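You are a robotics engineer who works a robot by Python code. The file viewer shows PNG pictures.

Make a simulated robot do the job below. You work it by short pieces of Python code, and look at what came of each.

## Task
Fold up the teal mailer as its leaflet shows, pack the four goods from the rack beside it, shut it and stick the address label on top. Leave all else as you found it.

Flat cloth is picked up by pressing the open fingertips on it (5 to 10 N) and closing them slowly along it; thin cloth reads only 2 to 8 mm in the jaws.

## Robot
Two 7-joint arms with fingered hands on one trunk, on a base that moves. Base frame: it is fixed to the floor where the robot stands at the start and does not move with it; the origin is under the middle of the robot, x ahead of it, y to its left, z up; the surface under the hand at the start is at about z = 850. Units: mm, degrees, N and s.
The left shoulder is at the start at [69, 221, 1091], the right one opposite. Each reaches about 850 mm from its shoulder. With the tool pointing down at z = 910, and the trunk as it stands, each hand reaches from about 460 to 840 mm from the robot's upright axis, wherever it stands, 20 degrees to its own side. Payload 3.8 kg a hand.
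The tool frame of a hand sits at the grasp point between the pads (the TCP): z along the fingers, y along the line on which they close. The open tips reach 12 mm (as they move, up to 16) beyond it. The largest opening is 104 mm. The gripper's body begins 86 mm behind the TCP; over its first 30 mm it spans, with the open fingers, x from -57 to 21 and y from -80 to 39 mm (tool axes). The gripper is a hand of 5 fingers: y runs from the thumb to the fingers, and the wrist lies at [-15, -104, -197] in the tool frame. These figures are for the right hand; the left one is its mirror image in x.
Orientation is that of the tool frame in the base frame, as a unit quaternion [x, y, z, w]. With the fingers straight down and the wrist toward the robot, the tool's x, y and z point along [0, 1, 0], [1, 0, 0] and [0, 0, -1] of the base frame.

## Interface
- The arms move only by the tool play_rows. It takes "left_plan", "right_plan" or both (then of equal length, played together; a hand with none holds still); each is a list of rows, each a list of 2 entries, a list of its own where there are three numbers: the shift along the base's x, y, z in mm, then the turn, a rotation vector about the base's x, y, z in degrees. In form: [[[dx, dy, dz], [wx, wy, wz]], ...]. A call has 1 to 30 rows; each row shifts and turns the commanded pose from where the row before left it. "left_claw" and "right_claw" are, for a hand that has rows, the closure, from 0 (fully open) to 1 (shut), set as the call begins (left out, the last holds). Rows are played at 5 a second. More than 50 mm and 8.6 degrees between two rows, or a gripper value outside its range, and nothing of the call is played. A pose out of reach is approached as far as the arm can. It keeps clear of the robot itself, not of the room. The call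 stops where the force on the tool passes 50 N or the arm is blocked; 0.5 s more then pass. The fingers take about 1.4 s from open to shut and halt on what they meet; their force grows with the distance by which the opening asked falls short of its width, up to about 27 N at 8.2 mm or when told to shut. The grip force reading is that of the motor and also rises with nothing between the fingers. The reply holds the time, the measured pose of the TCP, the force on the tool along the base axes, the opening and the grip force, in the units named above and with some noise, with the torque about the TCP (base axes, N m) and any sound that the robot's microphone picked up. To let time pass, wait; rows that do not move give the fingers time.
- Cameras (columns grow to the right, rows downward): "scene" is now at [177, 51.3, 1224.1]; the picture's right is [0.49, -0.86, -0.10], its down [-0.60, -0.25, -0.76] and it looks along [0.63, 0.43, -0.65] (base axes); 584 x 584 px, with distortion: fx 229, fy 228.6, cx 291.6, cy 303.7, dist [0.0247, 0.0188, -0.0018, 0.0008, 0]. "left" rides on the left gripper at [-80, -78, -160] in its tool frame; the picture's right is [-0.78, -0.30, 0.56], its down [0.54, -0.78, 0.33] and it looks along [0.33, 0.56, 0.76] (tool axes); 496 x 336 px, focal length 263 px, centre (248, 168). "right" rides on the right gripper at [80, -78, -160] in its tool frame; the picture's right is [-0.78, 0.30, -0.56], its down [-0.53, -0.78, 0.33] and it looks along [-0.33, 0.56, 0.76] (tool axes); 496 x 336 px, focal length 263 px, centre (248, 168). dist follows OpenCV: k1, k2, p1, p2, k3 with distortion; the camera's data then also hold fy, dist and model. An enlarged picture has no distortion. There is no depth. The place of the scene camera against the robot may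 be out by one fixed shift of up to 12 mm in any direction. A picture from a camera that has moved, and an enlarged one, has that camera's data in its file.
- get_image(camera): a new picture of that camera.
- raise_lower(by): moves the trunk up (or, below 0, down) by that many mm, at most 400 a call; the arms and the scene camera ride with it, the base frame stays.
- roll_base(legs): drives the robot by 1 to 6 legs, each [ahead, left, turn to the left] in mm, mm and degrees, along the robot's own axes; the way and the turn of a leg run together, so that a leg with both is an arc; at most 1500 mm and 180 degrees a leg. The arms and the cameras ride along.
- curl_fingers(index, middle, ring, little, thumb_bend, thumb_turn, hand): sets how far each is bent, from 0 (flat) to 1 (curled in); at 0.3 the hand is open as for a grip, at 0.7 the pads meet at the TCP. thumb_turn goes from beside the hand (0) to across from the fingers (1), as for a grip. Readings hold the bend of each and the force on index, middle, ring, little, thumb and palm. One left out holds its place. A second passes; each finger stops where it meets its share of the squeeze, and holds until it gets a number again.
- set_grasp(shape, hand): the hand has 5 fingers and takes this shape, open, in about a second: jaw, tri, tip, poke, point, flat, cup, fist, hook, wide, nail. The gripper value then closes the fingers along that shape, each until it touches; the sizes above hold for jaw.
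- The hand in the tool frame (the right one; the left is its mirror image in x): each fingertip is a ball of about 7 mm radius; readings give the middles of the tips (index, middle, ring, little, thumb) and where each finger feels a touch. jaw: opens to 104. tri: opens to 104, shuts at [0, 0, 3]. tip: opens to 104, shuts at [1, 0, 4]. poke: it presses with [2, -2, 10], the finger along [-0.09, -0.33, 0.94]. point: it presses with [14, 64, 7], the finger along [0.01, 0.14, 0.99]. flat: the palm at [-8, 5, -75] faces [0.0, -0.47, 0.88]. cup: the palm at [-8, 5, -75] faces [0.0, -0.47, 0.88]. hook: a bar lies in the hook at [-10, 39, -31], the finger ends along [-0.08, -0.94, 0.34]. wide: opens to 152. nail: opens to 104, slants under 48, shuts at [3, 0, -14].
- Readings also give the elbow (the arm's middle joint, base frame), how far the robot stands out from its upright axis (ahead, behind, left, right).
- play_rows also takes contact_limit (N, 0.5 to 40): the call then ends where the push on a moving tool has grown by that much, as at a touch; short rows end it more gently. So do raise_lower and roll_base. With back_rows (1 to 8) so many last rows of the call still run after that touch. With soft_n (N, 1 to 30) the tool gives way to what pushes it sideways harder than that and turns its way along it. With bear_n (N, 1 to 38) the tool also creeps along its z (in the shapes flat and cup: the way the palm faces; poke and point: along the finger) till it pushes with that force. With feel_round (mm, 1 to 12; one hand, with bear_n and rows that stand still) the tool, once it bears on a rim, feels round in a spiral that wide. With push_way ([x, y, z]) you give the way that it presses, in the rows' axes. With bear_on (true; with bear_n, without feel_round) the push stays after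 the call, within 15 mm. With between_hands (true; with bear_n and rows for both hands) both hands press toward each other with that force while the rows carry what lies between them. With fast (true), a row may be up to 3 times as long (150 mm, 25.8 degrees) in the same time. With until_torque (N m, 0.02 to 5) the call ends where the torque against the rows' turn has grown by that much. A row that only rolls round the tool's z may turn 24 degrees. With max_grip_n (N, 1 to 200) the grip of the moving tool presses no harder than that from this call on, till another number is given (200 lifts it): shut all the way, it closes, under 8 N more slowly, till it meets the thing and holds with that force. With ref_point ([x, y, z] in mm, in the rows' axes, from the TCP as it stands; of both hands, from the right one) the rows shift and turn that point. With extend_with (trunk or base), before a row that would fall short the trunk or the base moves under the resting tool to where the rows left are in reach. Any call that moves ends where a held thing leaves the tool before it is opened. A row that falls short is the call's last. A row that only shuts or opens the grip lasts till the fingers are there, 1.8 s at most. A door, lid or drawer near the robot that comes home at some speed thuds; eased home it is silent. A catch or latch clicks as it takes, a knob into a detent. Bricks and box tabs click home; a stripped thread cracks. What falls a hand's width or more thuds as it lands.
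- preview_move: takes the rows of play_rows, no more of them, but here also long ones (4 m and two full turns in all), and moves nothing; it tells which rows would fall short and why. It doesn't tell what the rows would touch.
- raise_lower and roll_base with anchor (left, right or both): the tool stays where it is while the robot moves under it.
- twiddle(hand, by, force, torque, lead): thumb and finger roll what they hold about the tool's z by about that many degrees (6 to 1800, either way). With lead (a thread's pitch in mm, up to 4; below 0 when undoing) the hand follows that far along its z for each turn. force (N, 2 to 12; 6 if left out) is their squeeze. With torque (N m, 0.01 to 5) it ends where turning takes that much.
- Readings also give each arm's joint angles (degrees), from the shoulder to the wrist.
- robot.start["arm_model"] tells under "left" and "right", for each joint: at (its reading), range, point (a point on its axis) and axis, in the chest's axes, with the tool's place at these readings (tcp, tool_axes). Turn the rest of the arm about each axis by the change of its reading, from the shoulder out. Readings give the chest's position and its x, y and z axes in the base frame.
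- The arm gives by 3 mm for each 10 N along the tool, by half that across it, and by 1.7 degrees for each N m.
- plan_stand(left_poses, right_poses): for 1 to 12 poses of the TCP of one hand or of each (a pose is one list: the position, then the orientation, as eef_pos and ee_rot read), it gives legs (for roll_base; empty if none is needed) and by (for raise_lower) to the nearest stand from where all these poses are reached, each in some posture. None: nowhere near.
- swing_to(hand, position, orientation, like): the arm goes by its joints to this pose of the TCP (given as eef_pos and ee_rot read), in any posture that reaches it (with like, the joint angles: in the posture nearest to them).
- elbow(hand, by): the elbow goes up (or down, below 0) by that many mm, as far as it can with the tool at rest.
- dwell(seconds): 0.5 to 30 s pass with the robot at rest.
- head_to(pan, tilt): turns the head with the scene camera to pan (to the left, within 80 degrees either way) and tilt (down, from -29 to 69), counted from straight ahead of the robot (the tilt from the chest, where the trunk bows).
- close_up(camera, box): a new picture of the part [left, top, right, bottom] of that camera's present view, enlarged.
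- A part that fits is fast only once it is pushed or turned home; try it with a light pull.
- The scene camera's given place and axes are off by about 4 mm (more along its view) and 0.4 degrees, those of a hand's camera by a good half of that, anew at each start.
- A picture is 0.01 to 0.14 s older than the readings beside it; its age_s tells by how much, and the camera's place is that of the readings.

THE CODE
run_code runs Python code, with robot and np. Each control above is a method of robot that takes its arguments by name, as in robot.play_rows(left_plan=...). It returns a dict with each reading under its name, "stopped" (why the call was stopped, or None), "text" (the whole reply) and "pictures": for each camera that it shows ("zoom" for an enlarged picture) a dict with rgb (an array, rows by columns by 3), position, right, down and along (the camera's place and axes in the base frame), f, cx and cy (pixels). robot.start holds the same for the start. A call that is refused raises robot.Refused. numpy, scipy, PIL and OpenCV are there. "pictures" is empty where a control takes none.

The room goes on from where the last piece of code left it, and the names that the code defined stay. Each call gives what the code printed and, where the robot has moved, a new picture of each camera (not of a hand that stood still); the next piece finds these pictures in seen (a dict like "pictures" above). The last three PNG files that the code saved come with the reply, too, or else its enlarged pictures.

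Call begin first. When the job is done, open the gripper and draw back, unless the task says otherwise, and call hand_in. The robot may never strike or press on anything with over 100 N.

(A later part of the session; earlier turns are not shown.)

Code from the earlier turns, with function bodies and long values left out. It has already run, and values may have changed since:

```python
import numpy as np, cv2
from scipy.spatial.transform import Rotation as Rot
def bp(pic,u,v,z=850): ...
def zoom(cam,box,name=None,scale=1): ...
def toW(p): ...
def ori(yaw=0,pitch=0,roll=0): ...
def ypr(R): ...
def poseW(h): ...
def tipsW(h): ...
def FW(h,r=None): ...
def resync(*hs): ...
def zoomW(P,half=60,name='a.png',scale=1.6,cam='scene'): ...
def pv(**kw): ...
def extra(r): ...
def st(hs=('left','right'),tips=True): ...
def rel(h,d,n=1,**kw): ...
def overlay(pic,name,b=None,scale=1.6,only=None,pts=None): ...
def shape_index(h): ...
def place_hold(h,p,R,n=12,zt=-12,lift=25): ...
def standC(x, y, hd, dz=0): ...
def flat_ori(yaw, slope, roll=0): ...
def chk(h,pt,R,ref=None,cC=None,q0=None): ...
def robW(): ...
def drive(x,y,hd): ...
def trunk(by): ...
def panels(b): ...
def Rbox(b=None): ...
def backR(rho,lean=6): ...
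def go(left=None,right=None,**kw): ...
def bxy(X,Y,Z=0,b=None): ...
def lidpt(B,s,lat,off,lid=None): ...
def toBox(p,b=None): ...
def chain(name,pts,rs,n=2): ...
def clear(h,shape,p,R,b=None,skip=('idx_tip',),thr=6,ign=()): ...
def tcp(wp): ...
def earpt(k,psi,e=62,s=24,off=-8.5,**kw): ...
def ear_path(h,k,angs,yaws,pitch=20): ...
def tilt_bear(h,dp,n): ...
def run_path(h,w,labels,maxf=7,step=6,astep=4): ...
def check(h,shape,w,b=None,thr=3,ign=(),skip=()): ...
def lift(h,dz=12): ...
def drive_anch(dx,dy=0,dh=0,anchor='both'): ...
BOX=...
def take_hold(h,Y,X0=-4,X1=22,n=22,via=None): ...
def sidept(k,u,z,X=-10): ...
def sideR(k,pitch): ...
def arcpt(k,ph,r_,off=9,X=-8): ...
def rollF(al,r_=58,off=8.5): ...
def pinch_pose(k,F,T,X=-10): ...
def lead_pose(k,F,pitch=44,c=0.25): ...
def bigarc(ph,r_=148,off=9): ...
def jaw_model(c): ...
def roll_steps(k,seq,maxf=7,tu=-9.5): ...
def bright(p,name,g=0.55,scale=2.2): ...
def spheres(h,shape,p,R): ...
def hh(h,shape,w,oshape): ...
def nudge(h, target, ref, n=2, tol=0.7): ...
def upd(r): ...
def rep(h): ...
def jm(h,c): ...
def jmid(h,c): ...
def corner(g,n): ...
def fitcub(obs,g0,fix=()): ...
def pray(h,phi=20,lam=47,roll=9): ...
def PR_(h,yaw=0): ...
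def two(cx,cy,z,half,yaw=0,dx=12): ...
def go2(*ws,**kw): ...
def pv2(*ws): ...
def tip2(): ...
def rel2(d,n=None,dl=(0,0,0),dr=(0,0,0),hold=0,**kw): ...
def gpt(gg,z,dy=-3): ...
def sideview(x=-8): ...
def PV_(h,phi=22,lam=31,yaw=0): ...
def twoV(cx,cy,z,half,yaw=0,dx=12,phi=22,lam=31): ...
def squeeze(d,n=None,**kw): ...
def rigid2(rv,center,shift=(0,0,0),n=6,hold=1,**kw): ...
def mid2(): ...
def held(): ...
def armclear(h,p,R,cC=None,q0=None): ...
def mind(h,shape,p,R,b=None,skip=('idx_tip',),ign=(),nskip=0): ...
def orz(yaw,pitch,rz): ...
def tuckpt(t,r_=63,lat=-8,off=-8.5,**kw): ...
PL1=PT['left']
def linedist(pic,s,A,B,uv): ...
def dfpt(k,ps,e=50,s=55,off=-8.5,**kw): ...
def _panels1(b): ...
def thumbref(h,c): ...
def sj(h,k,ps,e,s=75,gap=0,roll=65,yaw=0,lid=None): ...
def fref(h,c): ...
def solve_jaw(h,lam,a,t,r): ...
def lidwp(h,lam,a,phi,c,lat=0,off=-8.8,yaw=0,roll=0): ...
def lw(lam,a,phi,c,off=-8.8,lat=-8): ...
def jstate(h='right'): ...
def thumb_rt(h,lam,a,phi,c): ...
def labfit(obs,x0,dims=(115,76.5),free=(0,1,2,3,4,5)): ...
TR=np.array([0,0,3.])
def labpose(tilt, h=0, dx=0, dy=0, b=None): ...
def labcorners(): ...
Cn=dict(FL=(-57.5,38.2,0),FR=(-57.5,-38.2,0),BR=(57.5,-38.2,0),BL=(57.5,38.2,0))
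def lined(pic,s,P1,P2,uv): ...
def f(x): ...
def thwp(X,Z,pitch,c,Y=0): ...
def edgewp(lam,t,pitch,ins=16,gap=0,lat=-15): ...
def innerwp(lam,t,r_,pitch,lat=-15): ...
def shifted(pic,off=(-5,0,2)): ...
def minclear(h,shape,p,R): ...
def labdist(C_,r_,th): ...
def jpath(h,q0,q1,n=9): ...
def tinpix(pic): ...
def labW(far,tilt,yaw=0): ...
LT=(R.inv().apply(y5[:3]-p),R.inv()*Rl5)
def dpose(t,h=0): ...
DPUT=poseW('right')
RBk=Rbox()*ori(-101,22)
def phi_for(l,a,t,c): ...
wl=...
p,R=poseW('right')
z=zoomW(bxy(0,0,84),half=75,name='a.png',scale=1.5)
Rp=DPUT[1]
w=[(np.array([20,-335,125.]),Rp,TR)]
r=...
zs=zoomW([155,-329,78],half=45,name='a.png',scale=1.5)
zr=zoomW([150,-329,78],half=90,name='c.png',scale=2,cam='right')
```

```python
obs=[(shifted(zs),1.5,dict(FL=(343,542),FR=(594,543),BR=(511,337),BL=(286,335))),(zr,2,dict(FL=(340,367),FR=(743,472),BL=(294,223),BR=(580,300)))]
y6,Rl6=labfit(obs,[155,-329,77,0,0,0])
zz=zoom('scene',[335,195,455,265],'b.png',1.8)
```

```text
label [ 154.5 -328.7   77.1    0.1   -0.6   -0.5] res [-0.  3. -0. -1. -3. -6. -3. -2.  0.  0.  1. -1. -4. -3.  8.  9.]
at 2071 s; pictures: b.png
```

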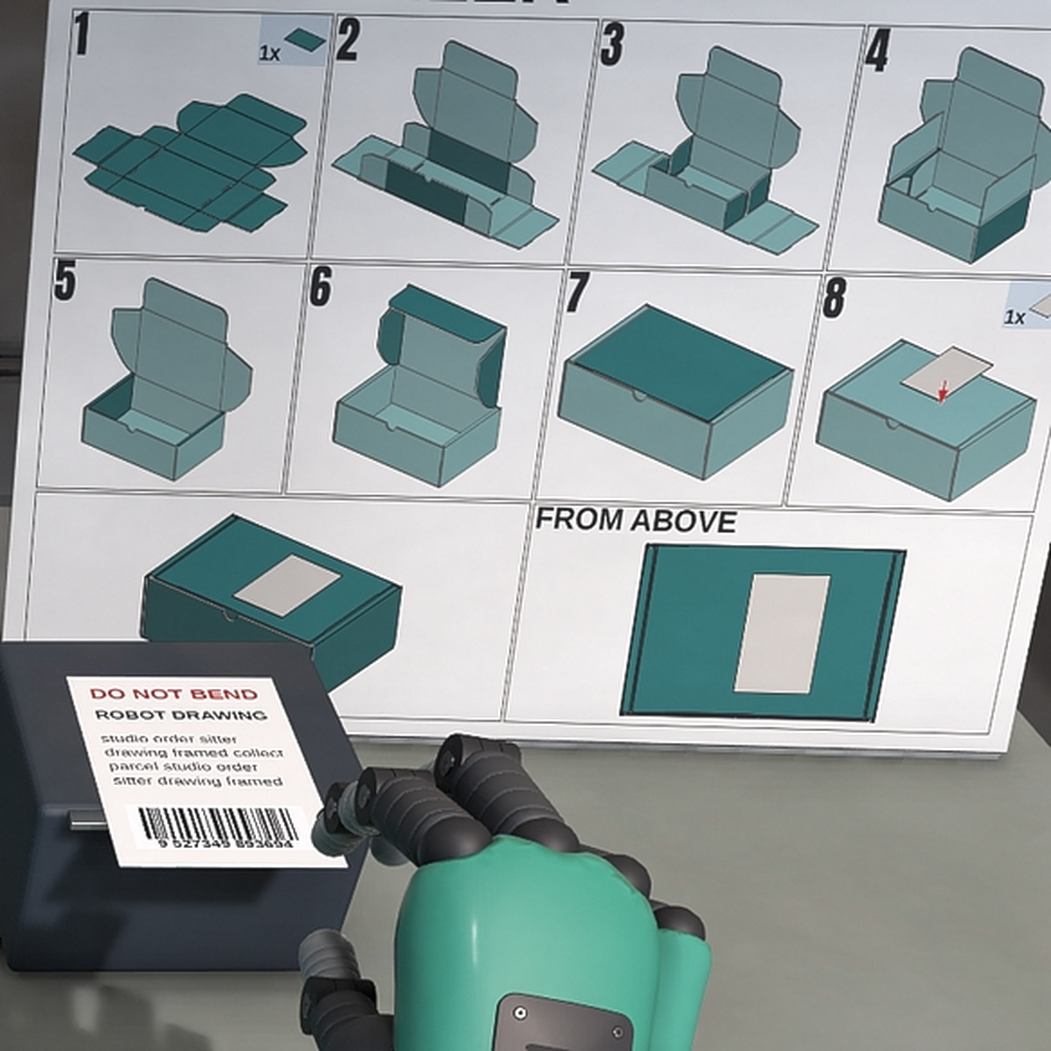

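```python
PP=np.array([109.5,-329.3,77.6])
w=[(PP+[-40,0,2],Rp,TR),(PP,Rp,TR)]
if pv(right=w):
    resync('right'); r=go(right=w[:1],step=15); resync('right'); r=go(right=w[1:],step=5,hold=1)
    p,R=poseW('right'); print(p+R.apply(TR)); rep('right')
    r=rel('right',[0,0,0],n=10,right_claw=1.0,max_grip_n=6); st('right')
zs=zoomW([155,-329,78],half=45,name='a.png',scale=1.5)
```

```text
PV 3 rows: every row is in reach
[ 109.8 -328.5   76.9]
[-0.4  0.4 -0.3] w 18.3 [0.1, 0.0, 0.0, 0.0, 0.0, 0.0] {} | [ 0.3 -0.   0. ]
t 2077.9 
  right p [ 106.8 -328.7   78.2] ypr [-26.1  63.2  23.4] F [-0.3 -0.4  0. ] w 0.0 ff [2.7, 3.6, 0.1, 0.0, 5.5, 0.0] q [59, 39, -91, 77, -55, -64, 140]
     idx [ 113.2 -321.8   80.9] mid [ 112.4 -337.7   80.3] ring [  43.2 -351.6   96.5] lit [  35.8 -363.9   95.7] thumb [ 106.8 -326.8   68.9] touch {'idx': [112.2, -320.5, 74.9], 'mid': [113.4, -338.1, 74.7], 'thumb': [101.2, -327.1, 75.3]}
at 2078 s; pictures: scene, right, a.png
```

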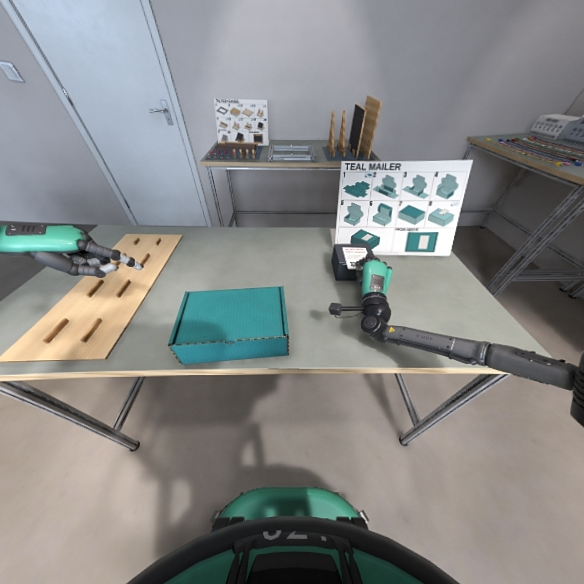

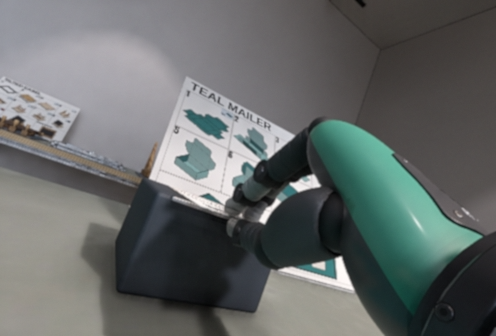

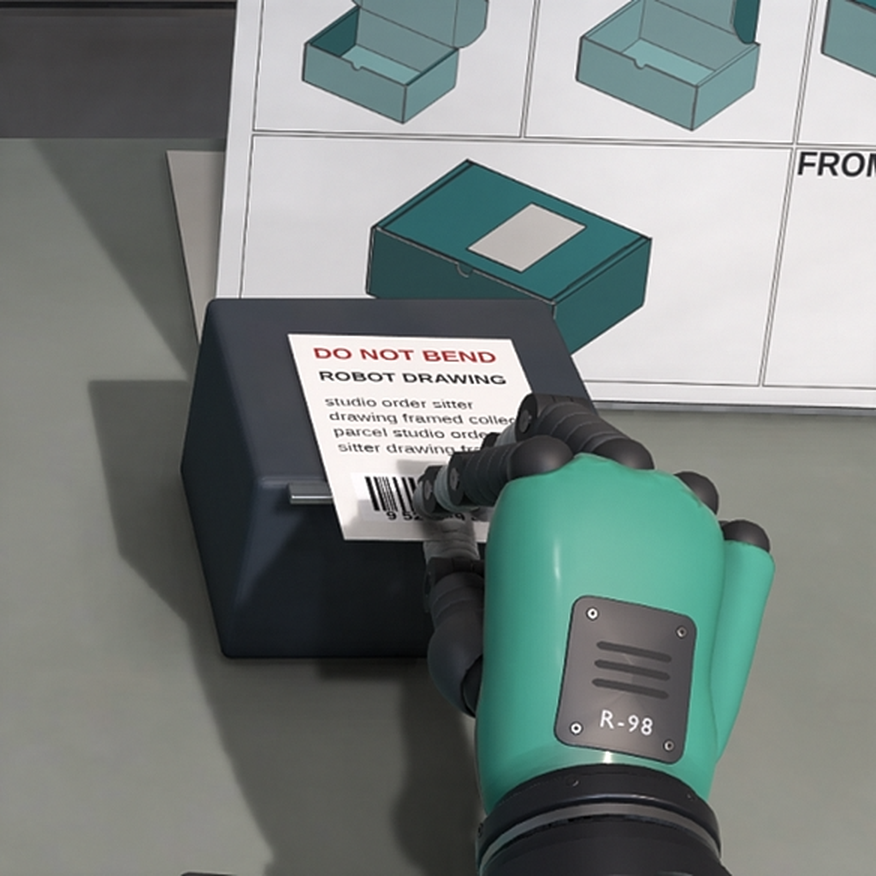

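```python
Lp=103
def dpose2(t,h=0): return (np.array([212.5-Lp*np.cos(np.radians(t)),-329,76+h+Lp*np.sin(np.radians(t))]),Rp,TR)
w=[dpose2(6),dpose2(12),dpose2(20),dpose2(29),dpose2(30,20)]
if pv(right=w):
    for wp in w:
        r=go(right=[wp],step=4); print(poseW('right')[0],FW('right'),r['right_finger forces'])
    r=go(right=[(np.array([40,-329,170.]),ori(-27,70,25),TR)],step=15,astep=3,hold=1); st('right')
p,R=poseW('right')
zs=zoomW(p+[45,0,-20],half=40,name='a.png',scale=1.5)
zr=zoomW(p+[45,0,-20],half=90,name='c.png',scale=2,cam='right')
zl=zoomW(p+[45,0,-20],half=50,name='b.png',scale=2,cam='left')
```

```text
PV 5 rows: every row is in reach
[ 106.9 -329.5   88. ] [-0.4  0.3  0.1] [2.2, 2.7, 0.0, 0.1, 4.5, 0.0]
[ 109.1 -328.5  100.2] [0.  0.9 0.5] [2.3, 2.2, 0.1, 0.0, 4.1, 0.0]
[ 114.9 -329.8  111.9] [-0.7 -0.1  1. ] [3.0, 2.3, 0.1, 0.0, 5.0, 0.1]
[ 120.2 -329.2  127.8] [-0.2  0.8  0. ] [2.8, 2.1, 0.0, 0.1, 4.9, 0.1]
[ 120.6 -330.1  148.7] [ 0.1 -1.3  0.6] [3.0, 2.4, 0.0, 0.0, 5.2, 0.0]
t 2085.8 
  right p [  37.6 -330.5  171.7] ypr [-26.2  69.9  24. ] F [-0.3  0.  -0.5] w 0.0 ff [3.2, 2.0, 0.0, 0.0, 5.3, 0.0] q [62, 54, -92, 105, -55, -73, 129]
     idx [  42.9 -321.9  174.7] mid [  41.9 -339.6  174.8] ring [ -27.5 -353.1  184.2] lit [ -34.8 -365.5  183.2] thumb [  38.1 -329.9  164.4] touch {'idx': [40.3, -322.4, 169.4], 'mid': [39.3, -338.8, 169.7], 'thumb': [39.8, -329.0, 168.9]}
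at 2086 s; pictures: scene, right, a.png, c.png, b.png
```

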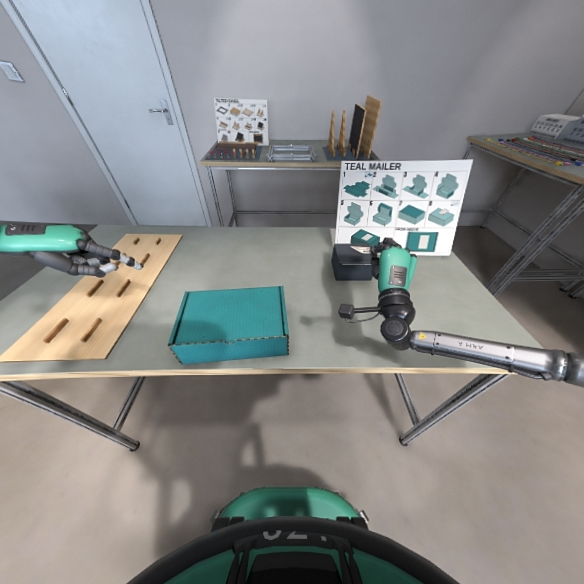

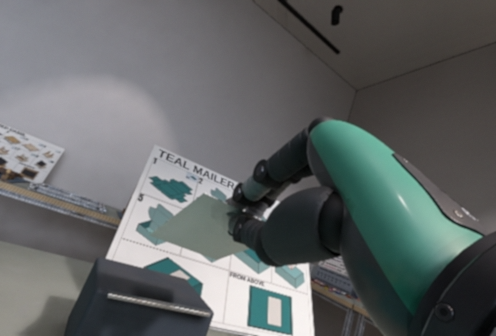

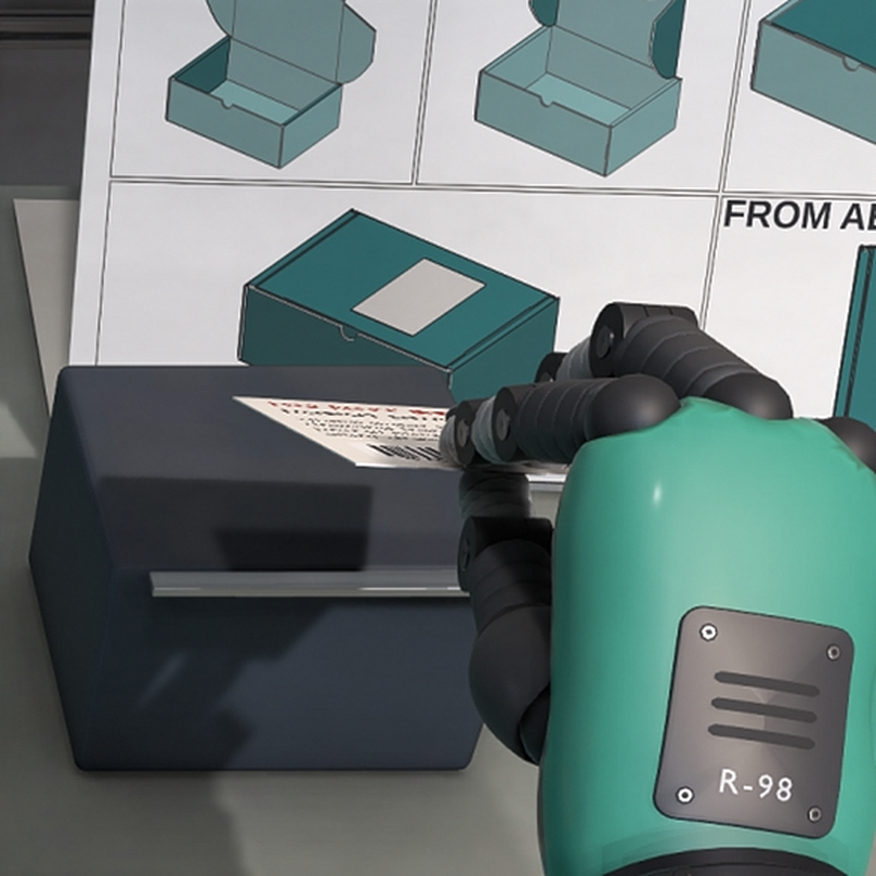

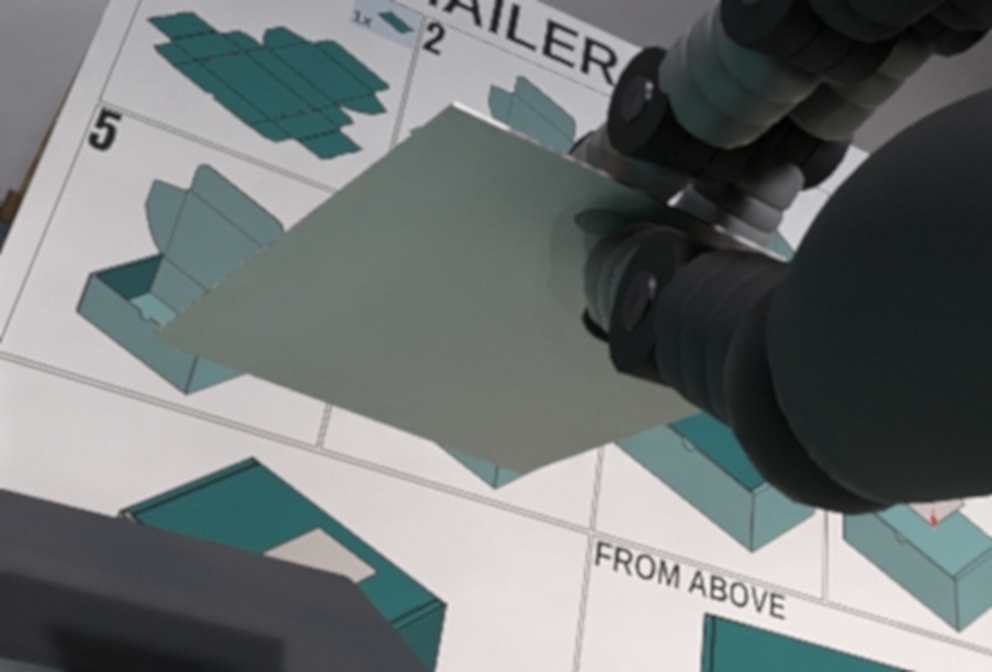

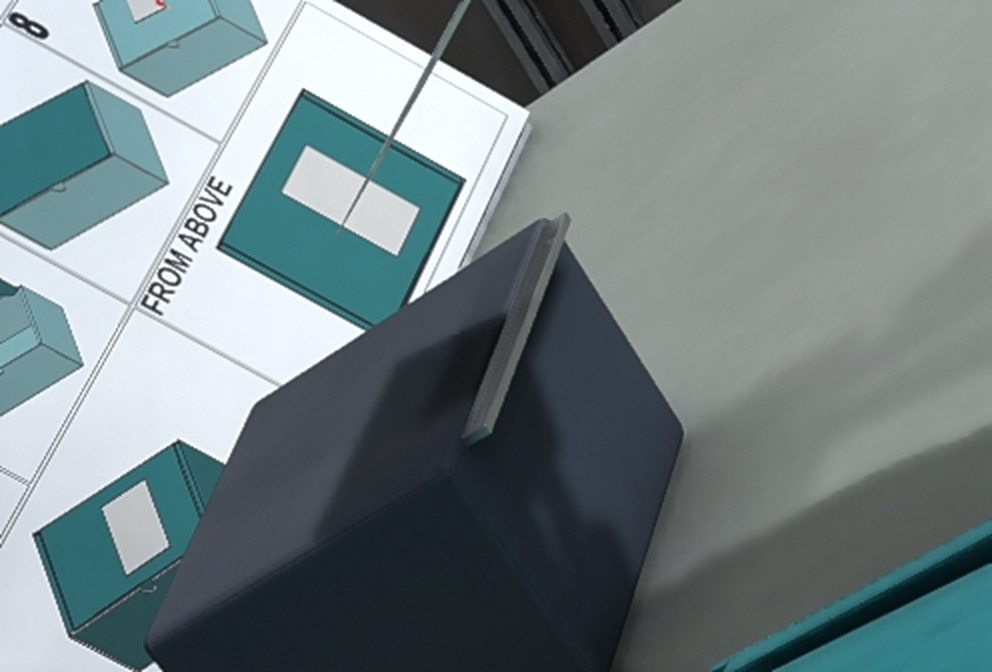

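```python
obs=[(shifted(zs),1.5,dict(BL=(233,397),FL=(357,465))),(zr,2,dict(FL=(453,102),BL=(153,334),BR=(523,475))),(zl,2,dict(BL=(340,232)))]
c0=p+R.apply(LT[0]); e0=(R*LT[1]).as_euler('ZYX',degrees=True); print(c0,e0)
y7,Rl7=labfit(obs,list(c0)+list(e0))
LT=(R.inv().apply(y7[:3]-p),R.inv()*Rl7); print(LT[0], 'thumb in label',Rl7.inv().apply(tipsW('right')[4]-y7[:3]))
drive(-608,20,0); st()
z=zoomW(bxy(0,0,84),half=60,name='a.png',scale=1.5)
overlay(shifted(z),'b.png',scale=1.5,only=('lid','F','L','R','B'))
```

```text
[  80.2 -330.9  153. ] [-1.  23.5 -2.8]
label [  81.3 -330.4  152.1   -0.7   24.5    2.7] res [-3. -3. -8.  0.  5.  0. -1.  3.  2.  0. -3. -0.]
[ 0.  -5.  47.7] thumb in label [-44.4  -0.3  -6.7]
robot [-609.    15.6   -0.6]
t 2088.0 
  left p [-117.3  388.2  179. ] ypr [-61.1  18.1   0.3] F [-0.2  0.1  0.1] w 0.0 ff [0.0, 0.1, 0.1, 0.0, 0.0, 0.0] q [51, 81, -48, 86, 135, -64, -71]
     idx [-101.4  329.1  198.7] mid [-121.2  413.3  231. ] ring [-109.7  425.3  235.1] lit [-99.5 431.8 240. ] thumb [-122.9  361.6  213.8] touch {}
  right p [  -5.1 -193.1  170.6] ypr [-26.5  69.8  24. ] F [-0.  -0.1  0.2] w 0.0 ff [3.1, 2.4, 0.0, 0.0, 5.5, 0.0] q [62, 54, -92, 105, -55, -72, 129]
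     idx [   1.2 -184.9  174.7] mid [  -0.7 -202.2  173.6] ring [ -70.2 -215.4  183.2] lit [ -77.5 -227.8  182.2] thumb [  -5.5 -192.2  163.5] touch {'idx': [-1.8, -184.8, 169.9], 'mid': [-3.2, -202.3, 168.9], 'thumb': [-2.8, -192.1, 168.8]}
at 2088 s; pictures: scene, right, left, a.png, b.png
```

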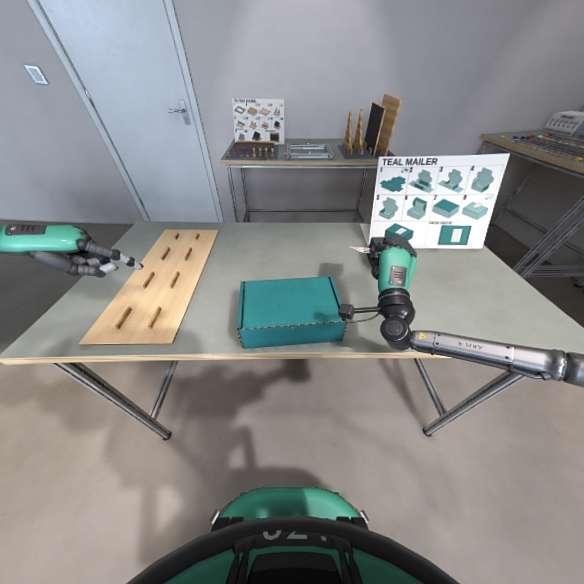

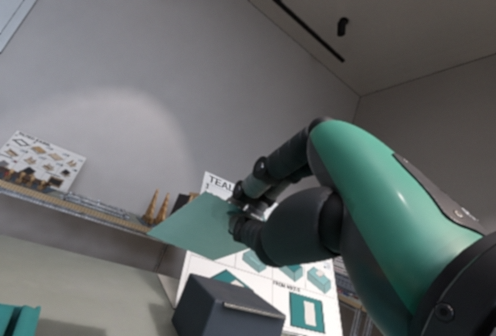

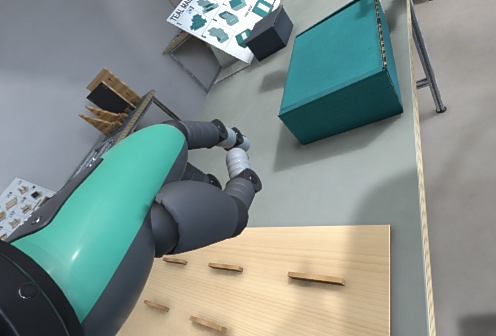

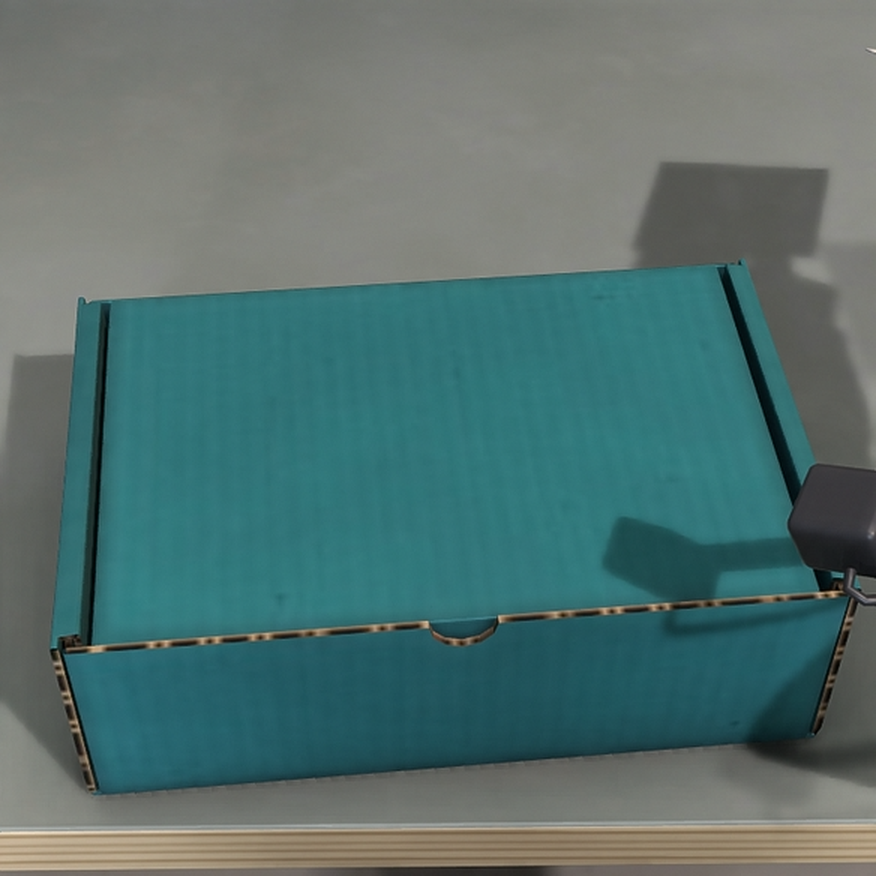

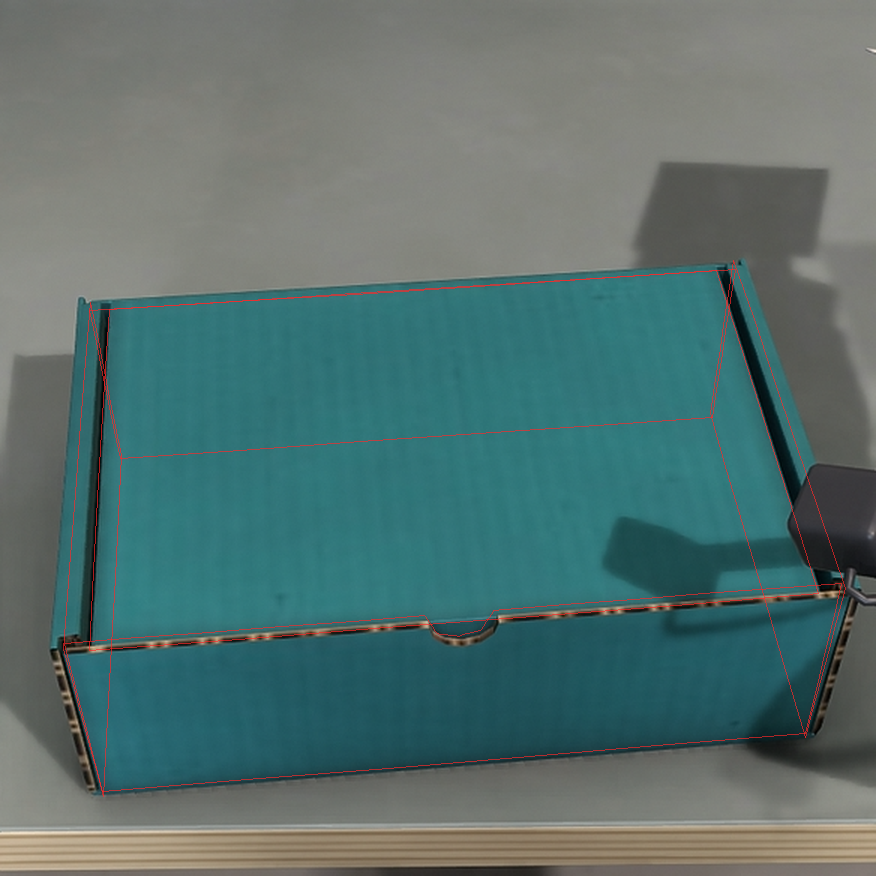

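```python
wp=labpose(27,20); print(ypr(wp[1]), toBox(wp[0]-wp[1].apply(wp[2])))
w=[labpose(25,45,dx=40,dy=-90),labpose(27,35),wp]
check('right','j8',w,thr=8)
RL_=Rbox()*ori(-80,25)
wl=[(bxy(55,130,150),RL_,PL1)]
check('left','point',wl,thr=15)
if pv(right=w) and pv(left=wl):
    r=go(right=w,step=15,astep=3,hold=1); r=go(left=wl,step=25,hold=1); st()
p,R=poseW('right')
zs=zoomW(bxy(0,-10,95),half=50,name='a.png',scale=1.5)
zr=zoomW(bxy(10,-20,110),half=110,name='c.png',scale=2,cam='right')
zl=zoomW(bxy(0,-20,100),half=110,name='b.png',scale=2,cam='left')
```

```text
[-10.9  68.4  15.1] [-36.5 -20.3 151.1]
CHK 22 {}
CHK 17 {}
PV 7 rows: every row is in reach
PV 5 rows: every row is in reach
t 2094.2 
  left p [-39.1 211.  122.8] ypr [-74.9  24.6  -0. ] F [ 0.4  0.6 -0.9] w 0.0 ff [0.0, 0.0, 0.0, 0.0, 0.0, 0.0] q [59, 49, -52, 72, 124, -64, -74]
     idx [-38.4 152.4 149.3] mid [-38.1 242.  171.7] ring [-24.2 251.2 175.1] lit [-12.8 255.7 179.9] thumb [-51.7 190.5 159.8] touch {}
  right p [-113.8   -4.4  151.9] ypr [-11.3  68.6  15.7] F [ 0.1 -0.3 -0.2] w 0.0 ff [2.7, 2.2, 0.0, 0.0, 4.8, 0.0] q [55, 34, -96, 114, -59, -87, 108]
     idx [-108.     4.8  155.1] mid [-107.4  -13.8  155.2] ring [-175.1  -34.3  167.9] lit [-180.8  -47.5  167.7] thumb [-113.5   -3.1  144.3] touch {'idx': [-111.3, 5.7, 149.9], 'mid': [-110.8, -13.3, 150.8], 'thumb': [-111.0, -2.8, 149.4]}
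at 2094 s; pictures: scene, right, left, a.png, c.png, b.png
```

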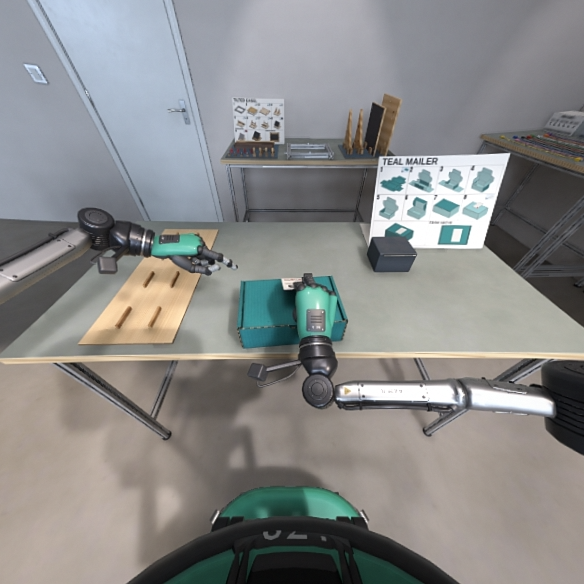

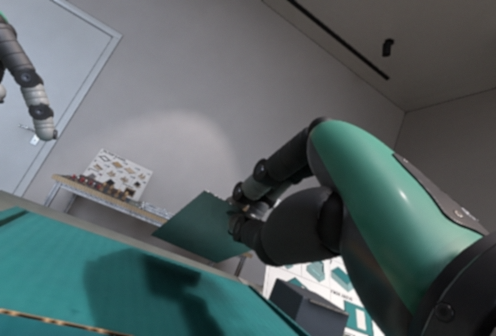

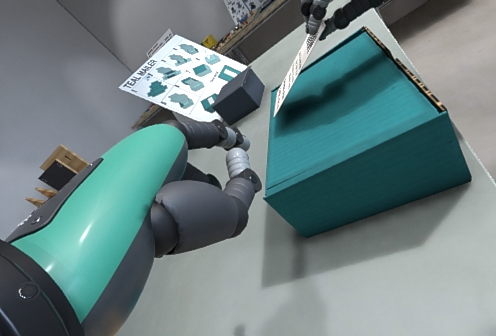

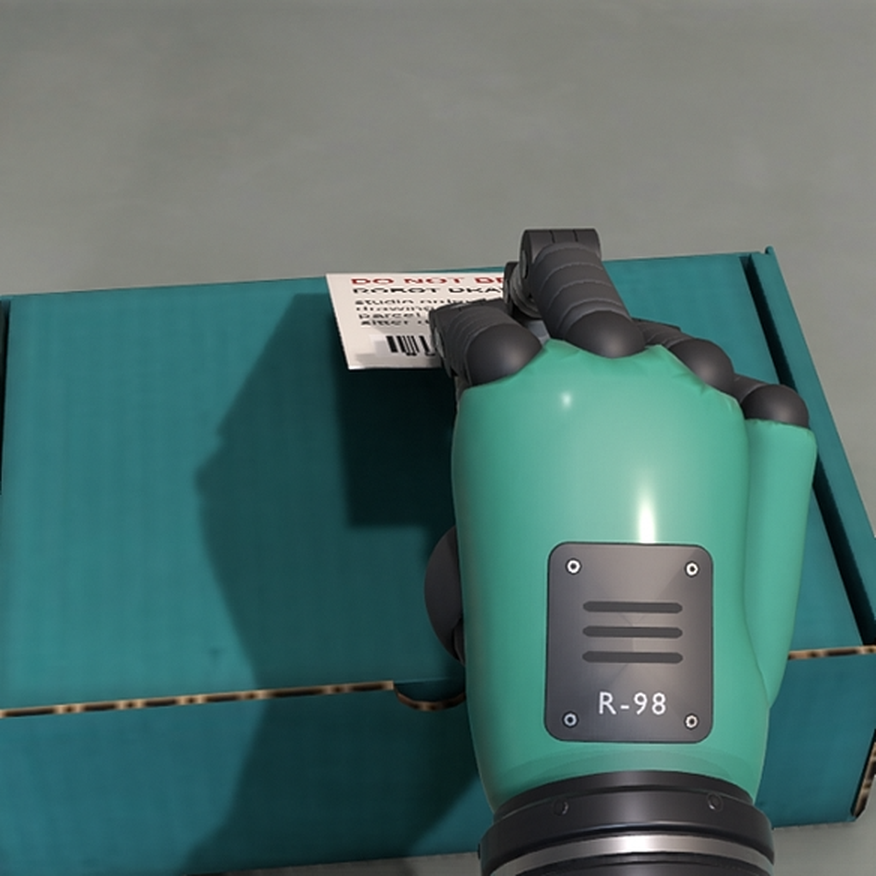

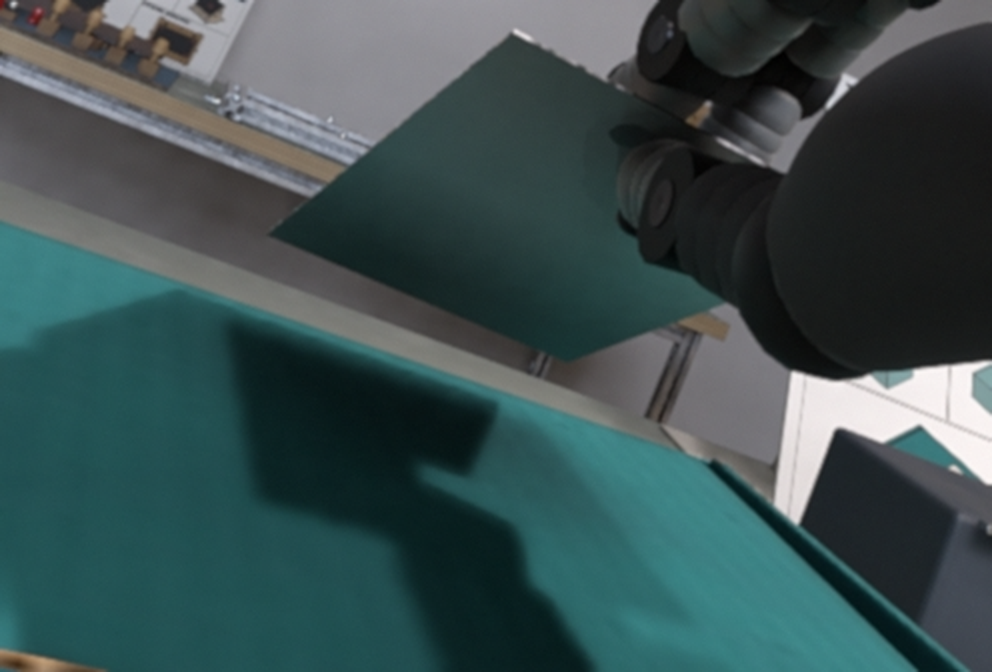

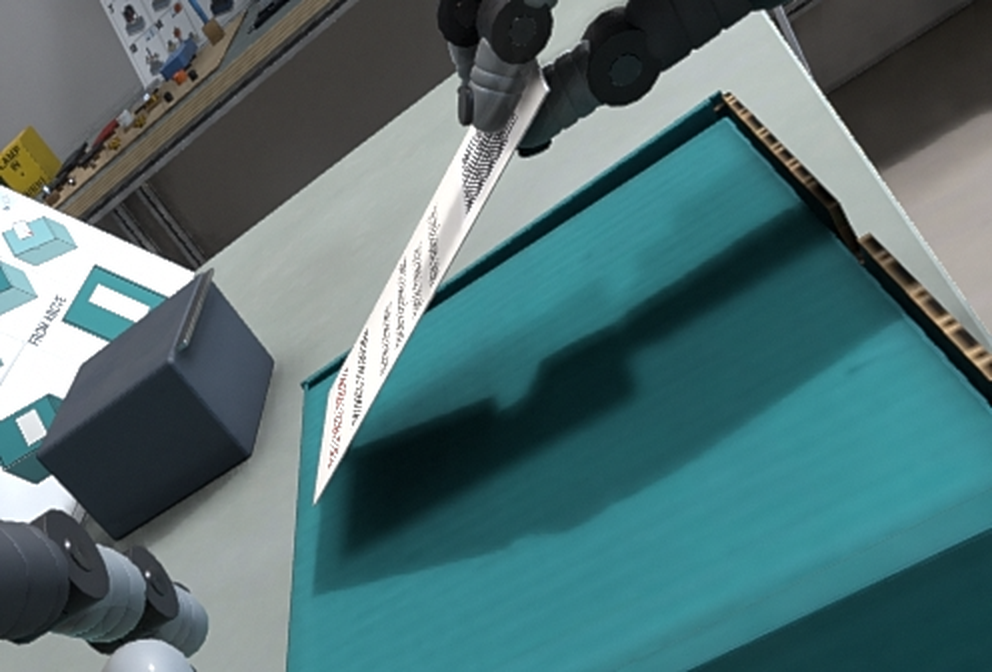

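```python
obs=[(shifted(zs),1.5,dict(BL=(327,274),FL=(349,369))),(zr,2,dict(FL=(514,30),BL=(270,235),BR=(571,361))),(zl,2,dict(BL=(314,506),FL=(550,92),BR=(331,390)))]
c0=p+R.apply(LT[0]); e0=(R*LT[1]).as_euler('ZYX',degrees=True); print(c0,e0)
y8,Rl8=labfit(obs,list(c0)+list(e0))
for k,v in Cn.items(): print(k,toBox(y8[:3]+Rl8.apply(v)))
print('thumb in label',Rl8.inv().apply(tipsW('right')[4]-y8[:3]))
overlay(zl,'b.png',scale=2,only=('lid','F','L','R','B'),pts=[y8[:3]+Rl8.apply(v) for v in Cn.values()])
overlay(zr,'c.png',scale=2,only=('lid','F','L','R','B'),pts=[y8[:3]+Rl8.apply(v) for v in Cn.values()])
```

```text
[-71.2   0.2 130.5] [ 5.4 26.8  0.2]
label [-70.5  -0.5 129.8   4.7  27.8   2.4] res [-0.  1. -6.  3. -1.  4. -2.  3. -1.  4. -5. -3. -5. -8. -5. -3.]
FL [-42.3  18.3 158.1]
FR [-44.5 -58.  155.2]
BR [ 57.2 -58.9 101.5]
BL [ 59.4  17.4 104.4]
thumb in label [-44.8   0.7  -7.4]
at 2094 s; pictures: b.png, c.png
```

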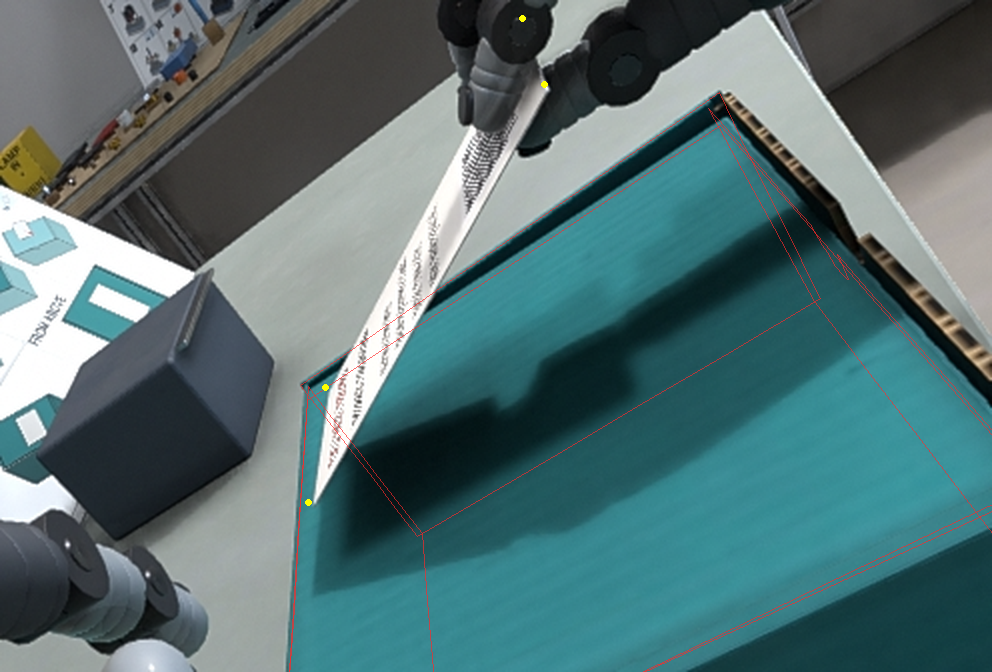

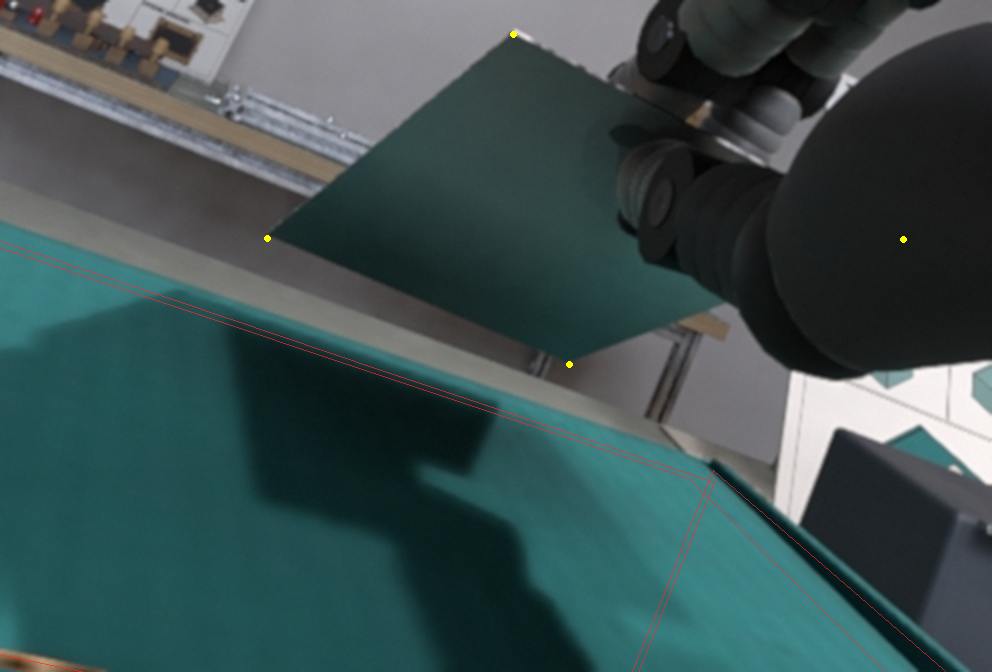

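```python
LT=(R.inv().apply(y8[:3]-p),R.inv()*Rl8)
Rh=labpose(27)[1]; print(ypr(Rh))
refc=LT[0]+LT[1].apply([-44.5,0,0]); Lc=102
def lpose(t,h=0,dx=0,dy=0,R_=None): return (bxy(57.5+dx-Lc*np.cos(np.radians(t)),-19.7+dy,82.8+h+Lc*np.sin(np.radians(t))),R_ if R_ is not None else Rh,refc)
w=[lpose(27,8),lpose(27,0),lpose(23),lpose(19),lpose(16)]
check('right','j8',w,thr=5)
if pv(right=w):
    resync('right')
    for wp in w:
        r=go(right=[wp],step=3,astep=2); p,R=poseW('right'); print(toBox(p+R.apply(refc)),FW('right'),r['right_finger forces'])
def look3(hs=50):
    global zs,zr,zl
    zs=zoomW(bxy(0,-10,88),half=hs,name='a.png',scale=1.5)
    zr=zoomW(bxy(-10,-20,92),half=110,name='c.png',scale=2,cam='right')
    zl=zoomW(bxy(-5,-20,92),half=90,name='b.png',scale=2,cam='left')
look3()
```

```text
[-4.7 69.8 10.3]
CHK 6 {'th-F': (5.0, 5)}
PV 5 rows: every row is in reach
[-32.9 -19.6 137.6] [ 0.8 -0.1  0.9] [2.6, 2.2, 0.1, 0.1, 4.8, 0.1]
[-33.6 -19.9 129.8] [-0.9  0.1 -0.1] [2.8, 2.1, 0.1, 0.0, 4.8, 0.0]
[-35.6 -18.4 120.8] [ 0.2 -0.3 -0.3] [2.8, 2.2, 0.0, 0.1, 4.9, 0.0]
[-39.  -17.7 116.5] [-0.2 -0.3 -0.3] [2.8, 2.3, 0.1, 0.1, 4.9, 0.0]
[-41.1 -19.  111.2] [-0.8  0.1  0.3] [3.1, 2.0, 0.0, 0.0, 4.9, 0.0]
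at 2099 s; pictures: scene, right, a.png, c.png, b.png
```

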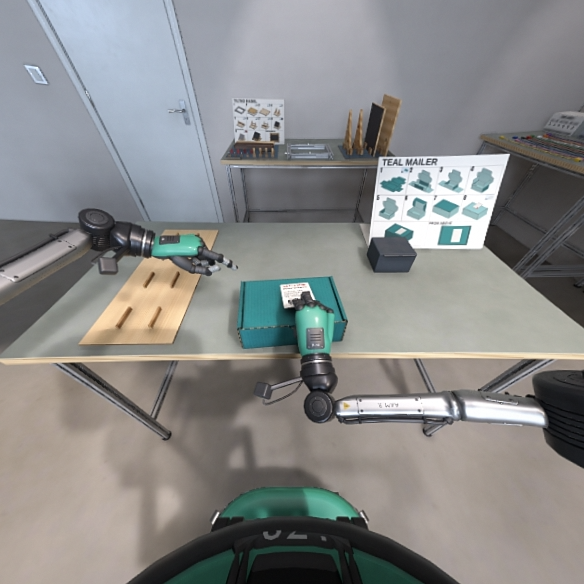

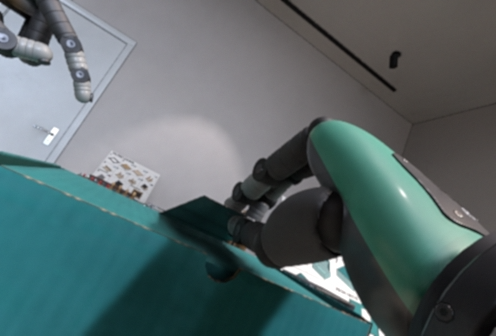

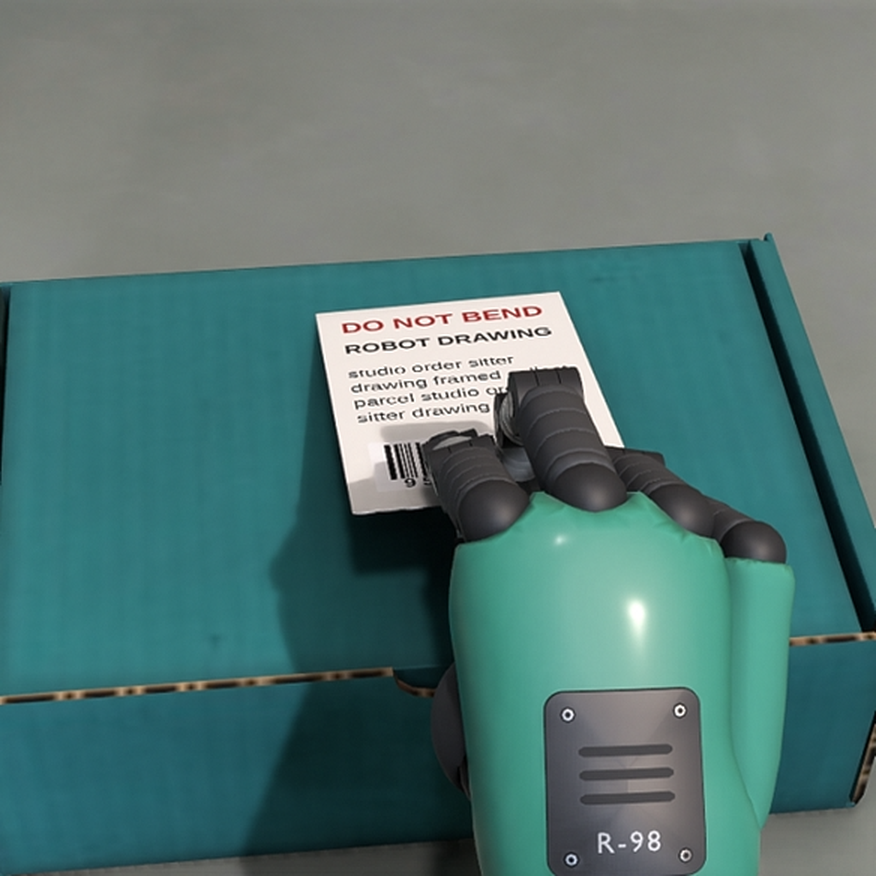

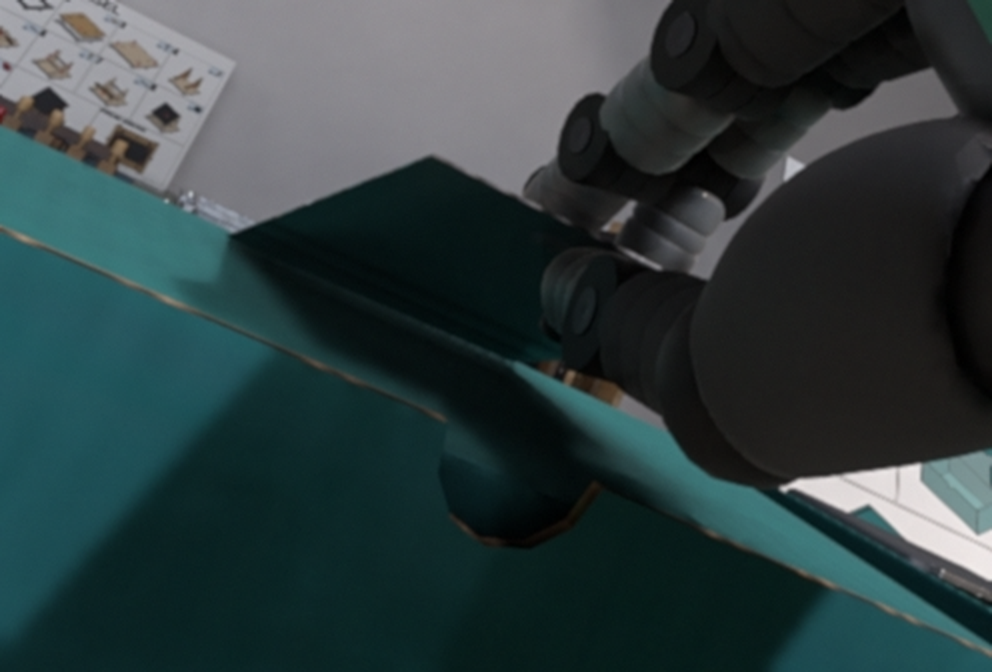

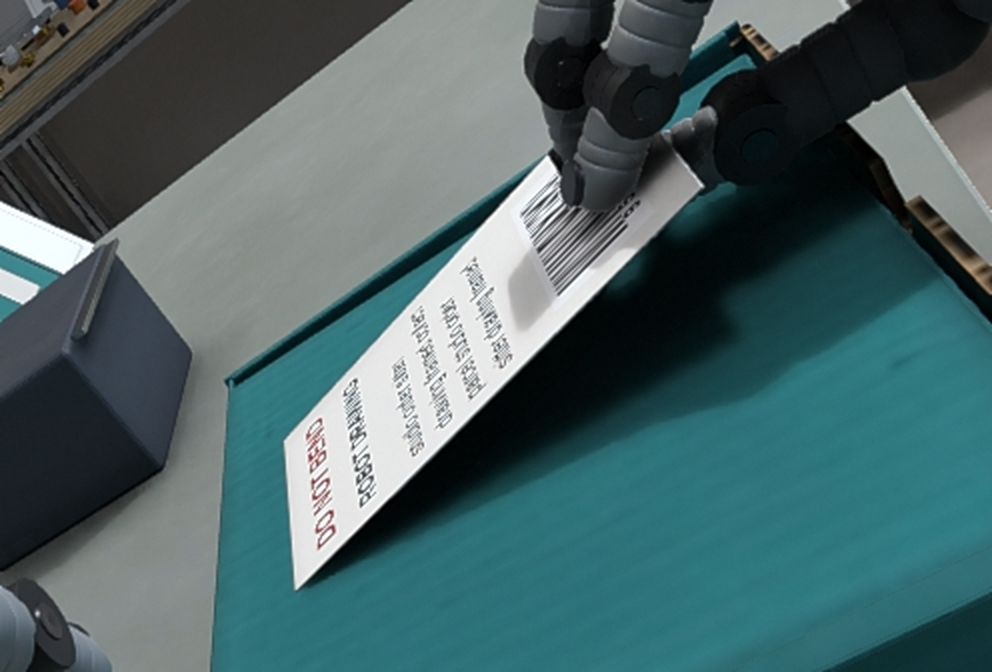

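```python
def labshow(obs,x0):
    y,Rl=labfit(obs,x0)
    print({k:toBox(y[:3]+Rl.apply(v)).round(1).tolist() for k,v in Cn.items()},'yaw rel',round(y[3]-BOX['th'],1)); return y,Rl
obs=[(shifted(zs),1.5,dict(BL=(315,313),BR=(558,292),FL=(352,514))),(zr,2,dict(FL=(432,155),BL=(230,235))),(zl,2,dict(BL=(296,589),BR=(284,441),FL=(704,186)))]
y9,Rl9=labshow(obs,[-75,0,98,5,16,0])
s_=shifted(zs)
for nm,uv,Z in [('lab BL',(315,313),83),('lab BR',(558,292),83),('lid BL',(12,282),83.3),('lid BR',(738,240),83.3),('lid FR',(860,634),83),('notch L',(393,668),84),('box BR',(771,234),85)]:
    try: print(nm,toBox(toW(bp(s_,uv[0]/1.5,uv[1]/1.5,850+Z))))
    except Exception as e: print(e); break
```

```text
label [-75.7   1.2  99.    6.6  13.8  -0.5] res [ 1.  3.  2.  2. -2.  6.  1. -0. -3.  0. -6.  0. -2. -1. -2. -2.]
{'FL': [-54.5, 18.7, 112.4], 'FR': [-52.4, -57.7, 113.0], 'BR': [59.3, -54.8, 85.6], 'BL': [57.2, 21.5, 85.0]} yaw rel 1.4
lab BL [60.9 21.8 83. ]
lab BR [ 63.4 -54.9  83. ]
lid BL [ 84.7 116.2  83.3]
lid BR [  82.6 -116.5   83.3]
lid FR [ -82.1 -114.7   83. ]
notch L [-82.1  10.3  84. ]
box BR [  82.6 -127.1   85. ]
at 2099 s; pictures: none, as the robot has not moved
```

```python
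Rh2=Rot.from_euler('z',-1.7,degrees=True)*Rh
DX,DY=-1.5,-0.5
w=[lpose(20),lpose(27,3),lpose(27,3,DX,DY,Rh2),lpose(27,0,DX,DY,Rh2),lpose(23,0,DX,DY,Rh2),lpose(19,0,DX,DY,Rh2),lpose(16,0,DX,DY,Rh2)]
if pv(right=w):
    r=go(right=w[:3],step=3,astep=1,hold=1)
    r=go(right=w[3:],step=2,astep=1,hold=1); p,R=poseW('right'); print(toBox(p+R.apply(refc)),FW('right'),r['right_finger forces'])
look3()
```

```text
PV 7 rows: every row is in reach
[-41.5 -20.1 110.2] [ 1.  -0.7 -0.7] [3.4, 2.2, 0.0, 0.1, 5.5, 0.0]
at 2105 s; pictures: scene, a.png, c.png, b.png
```

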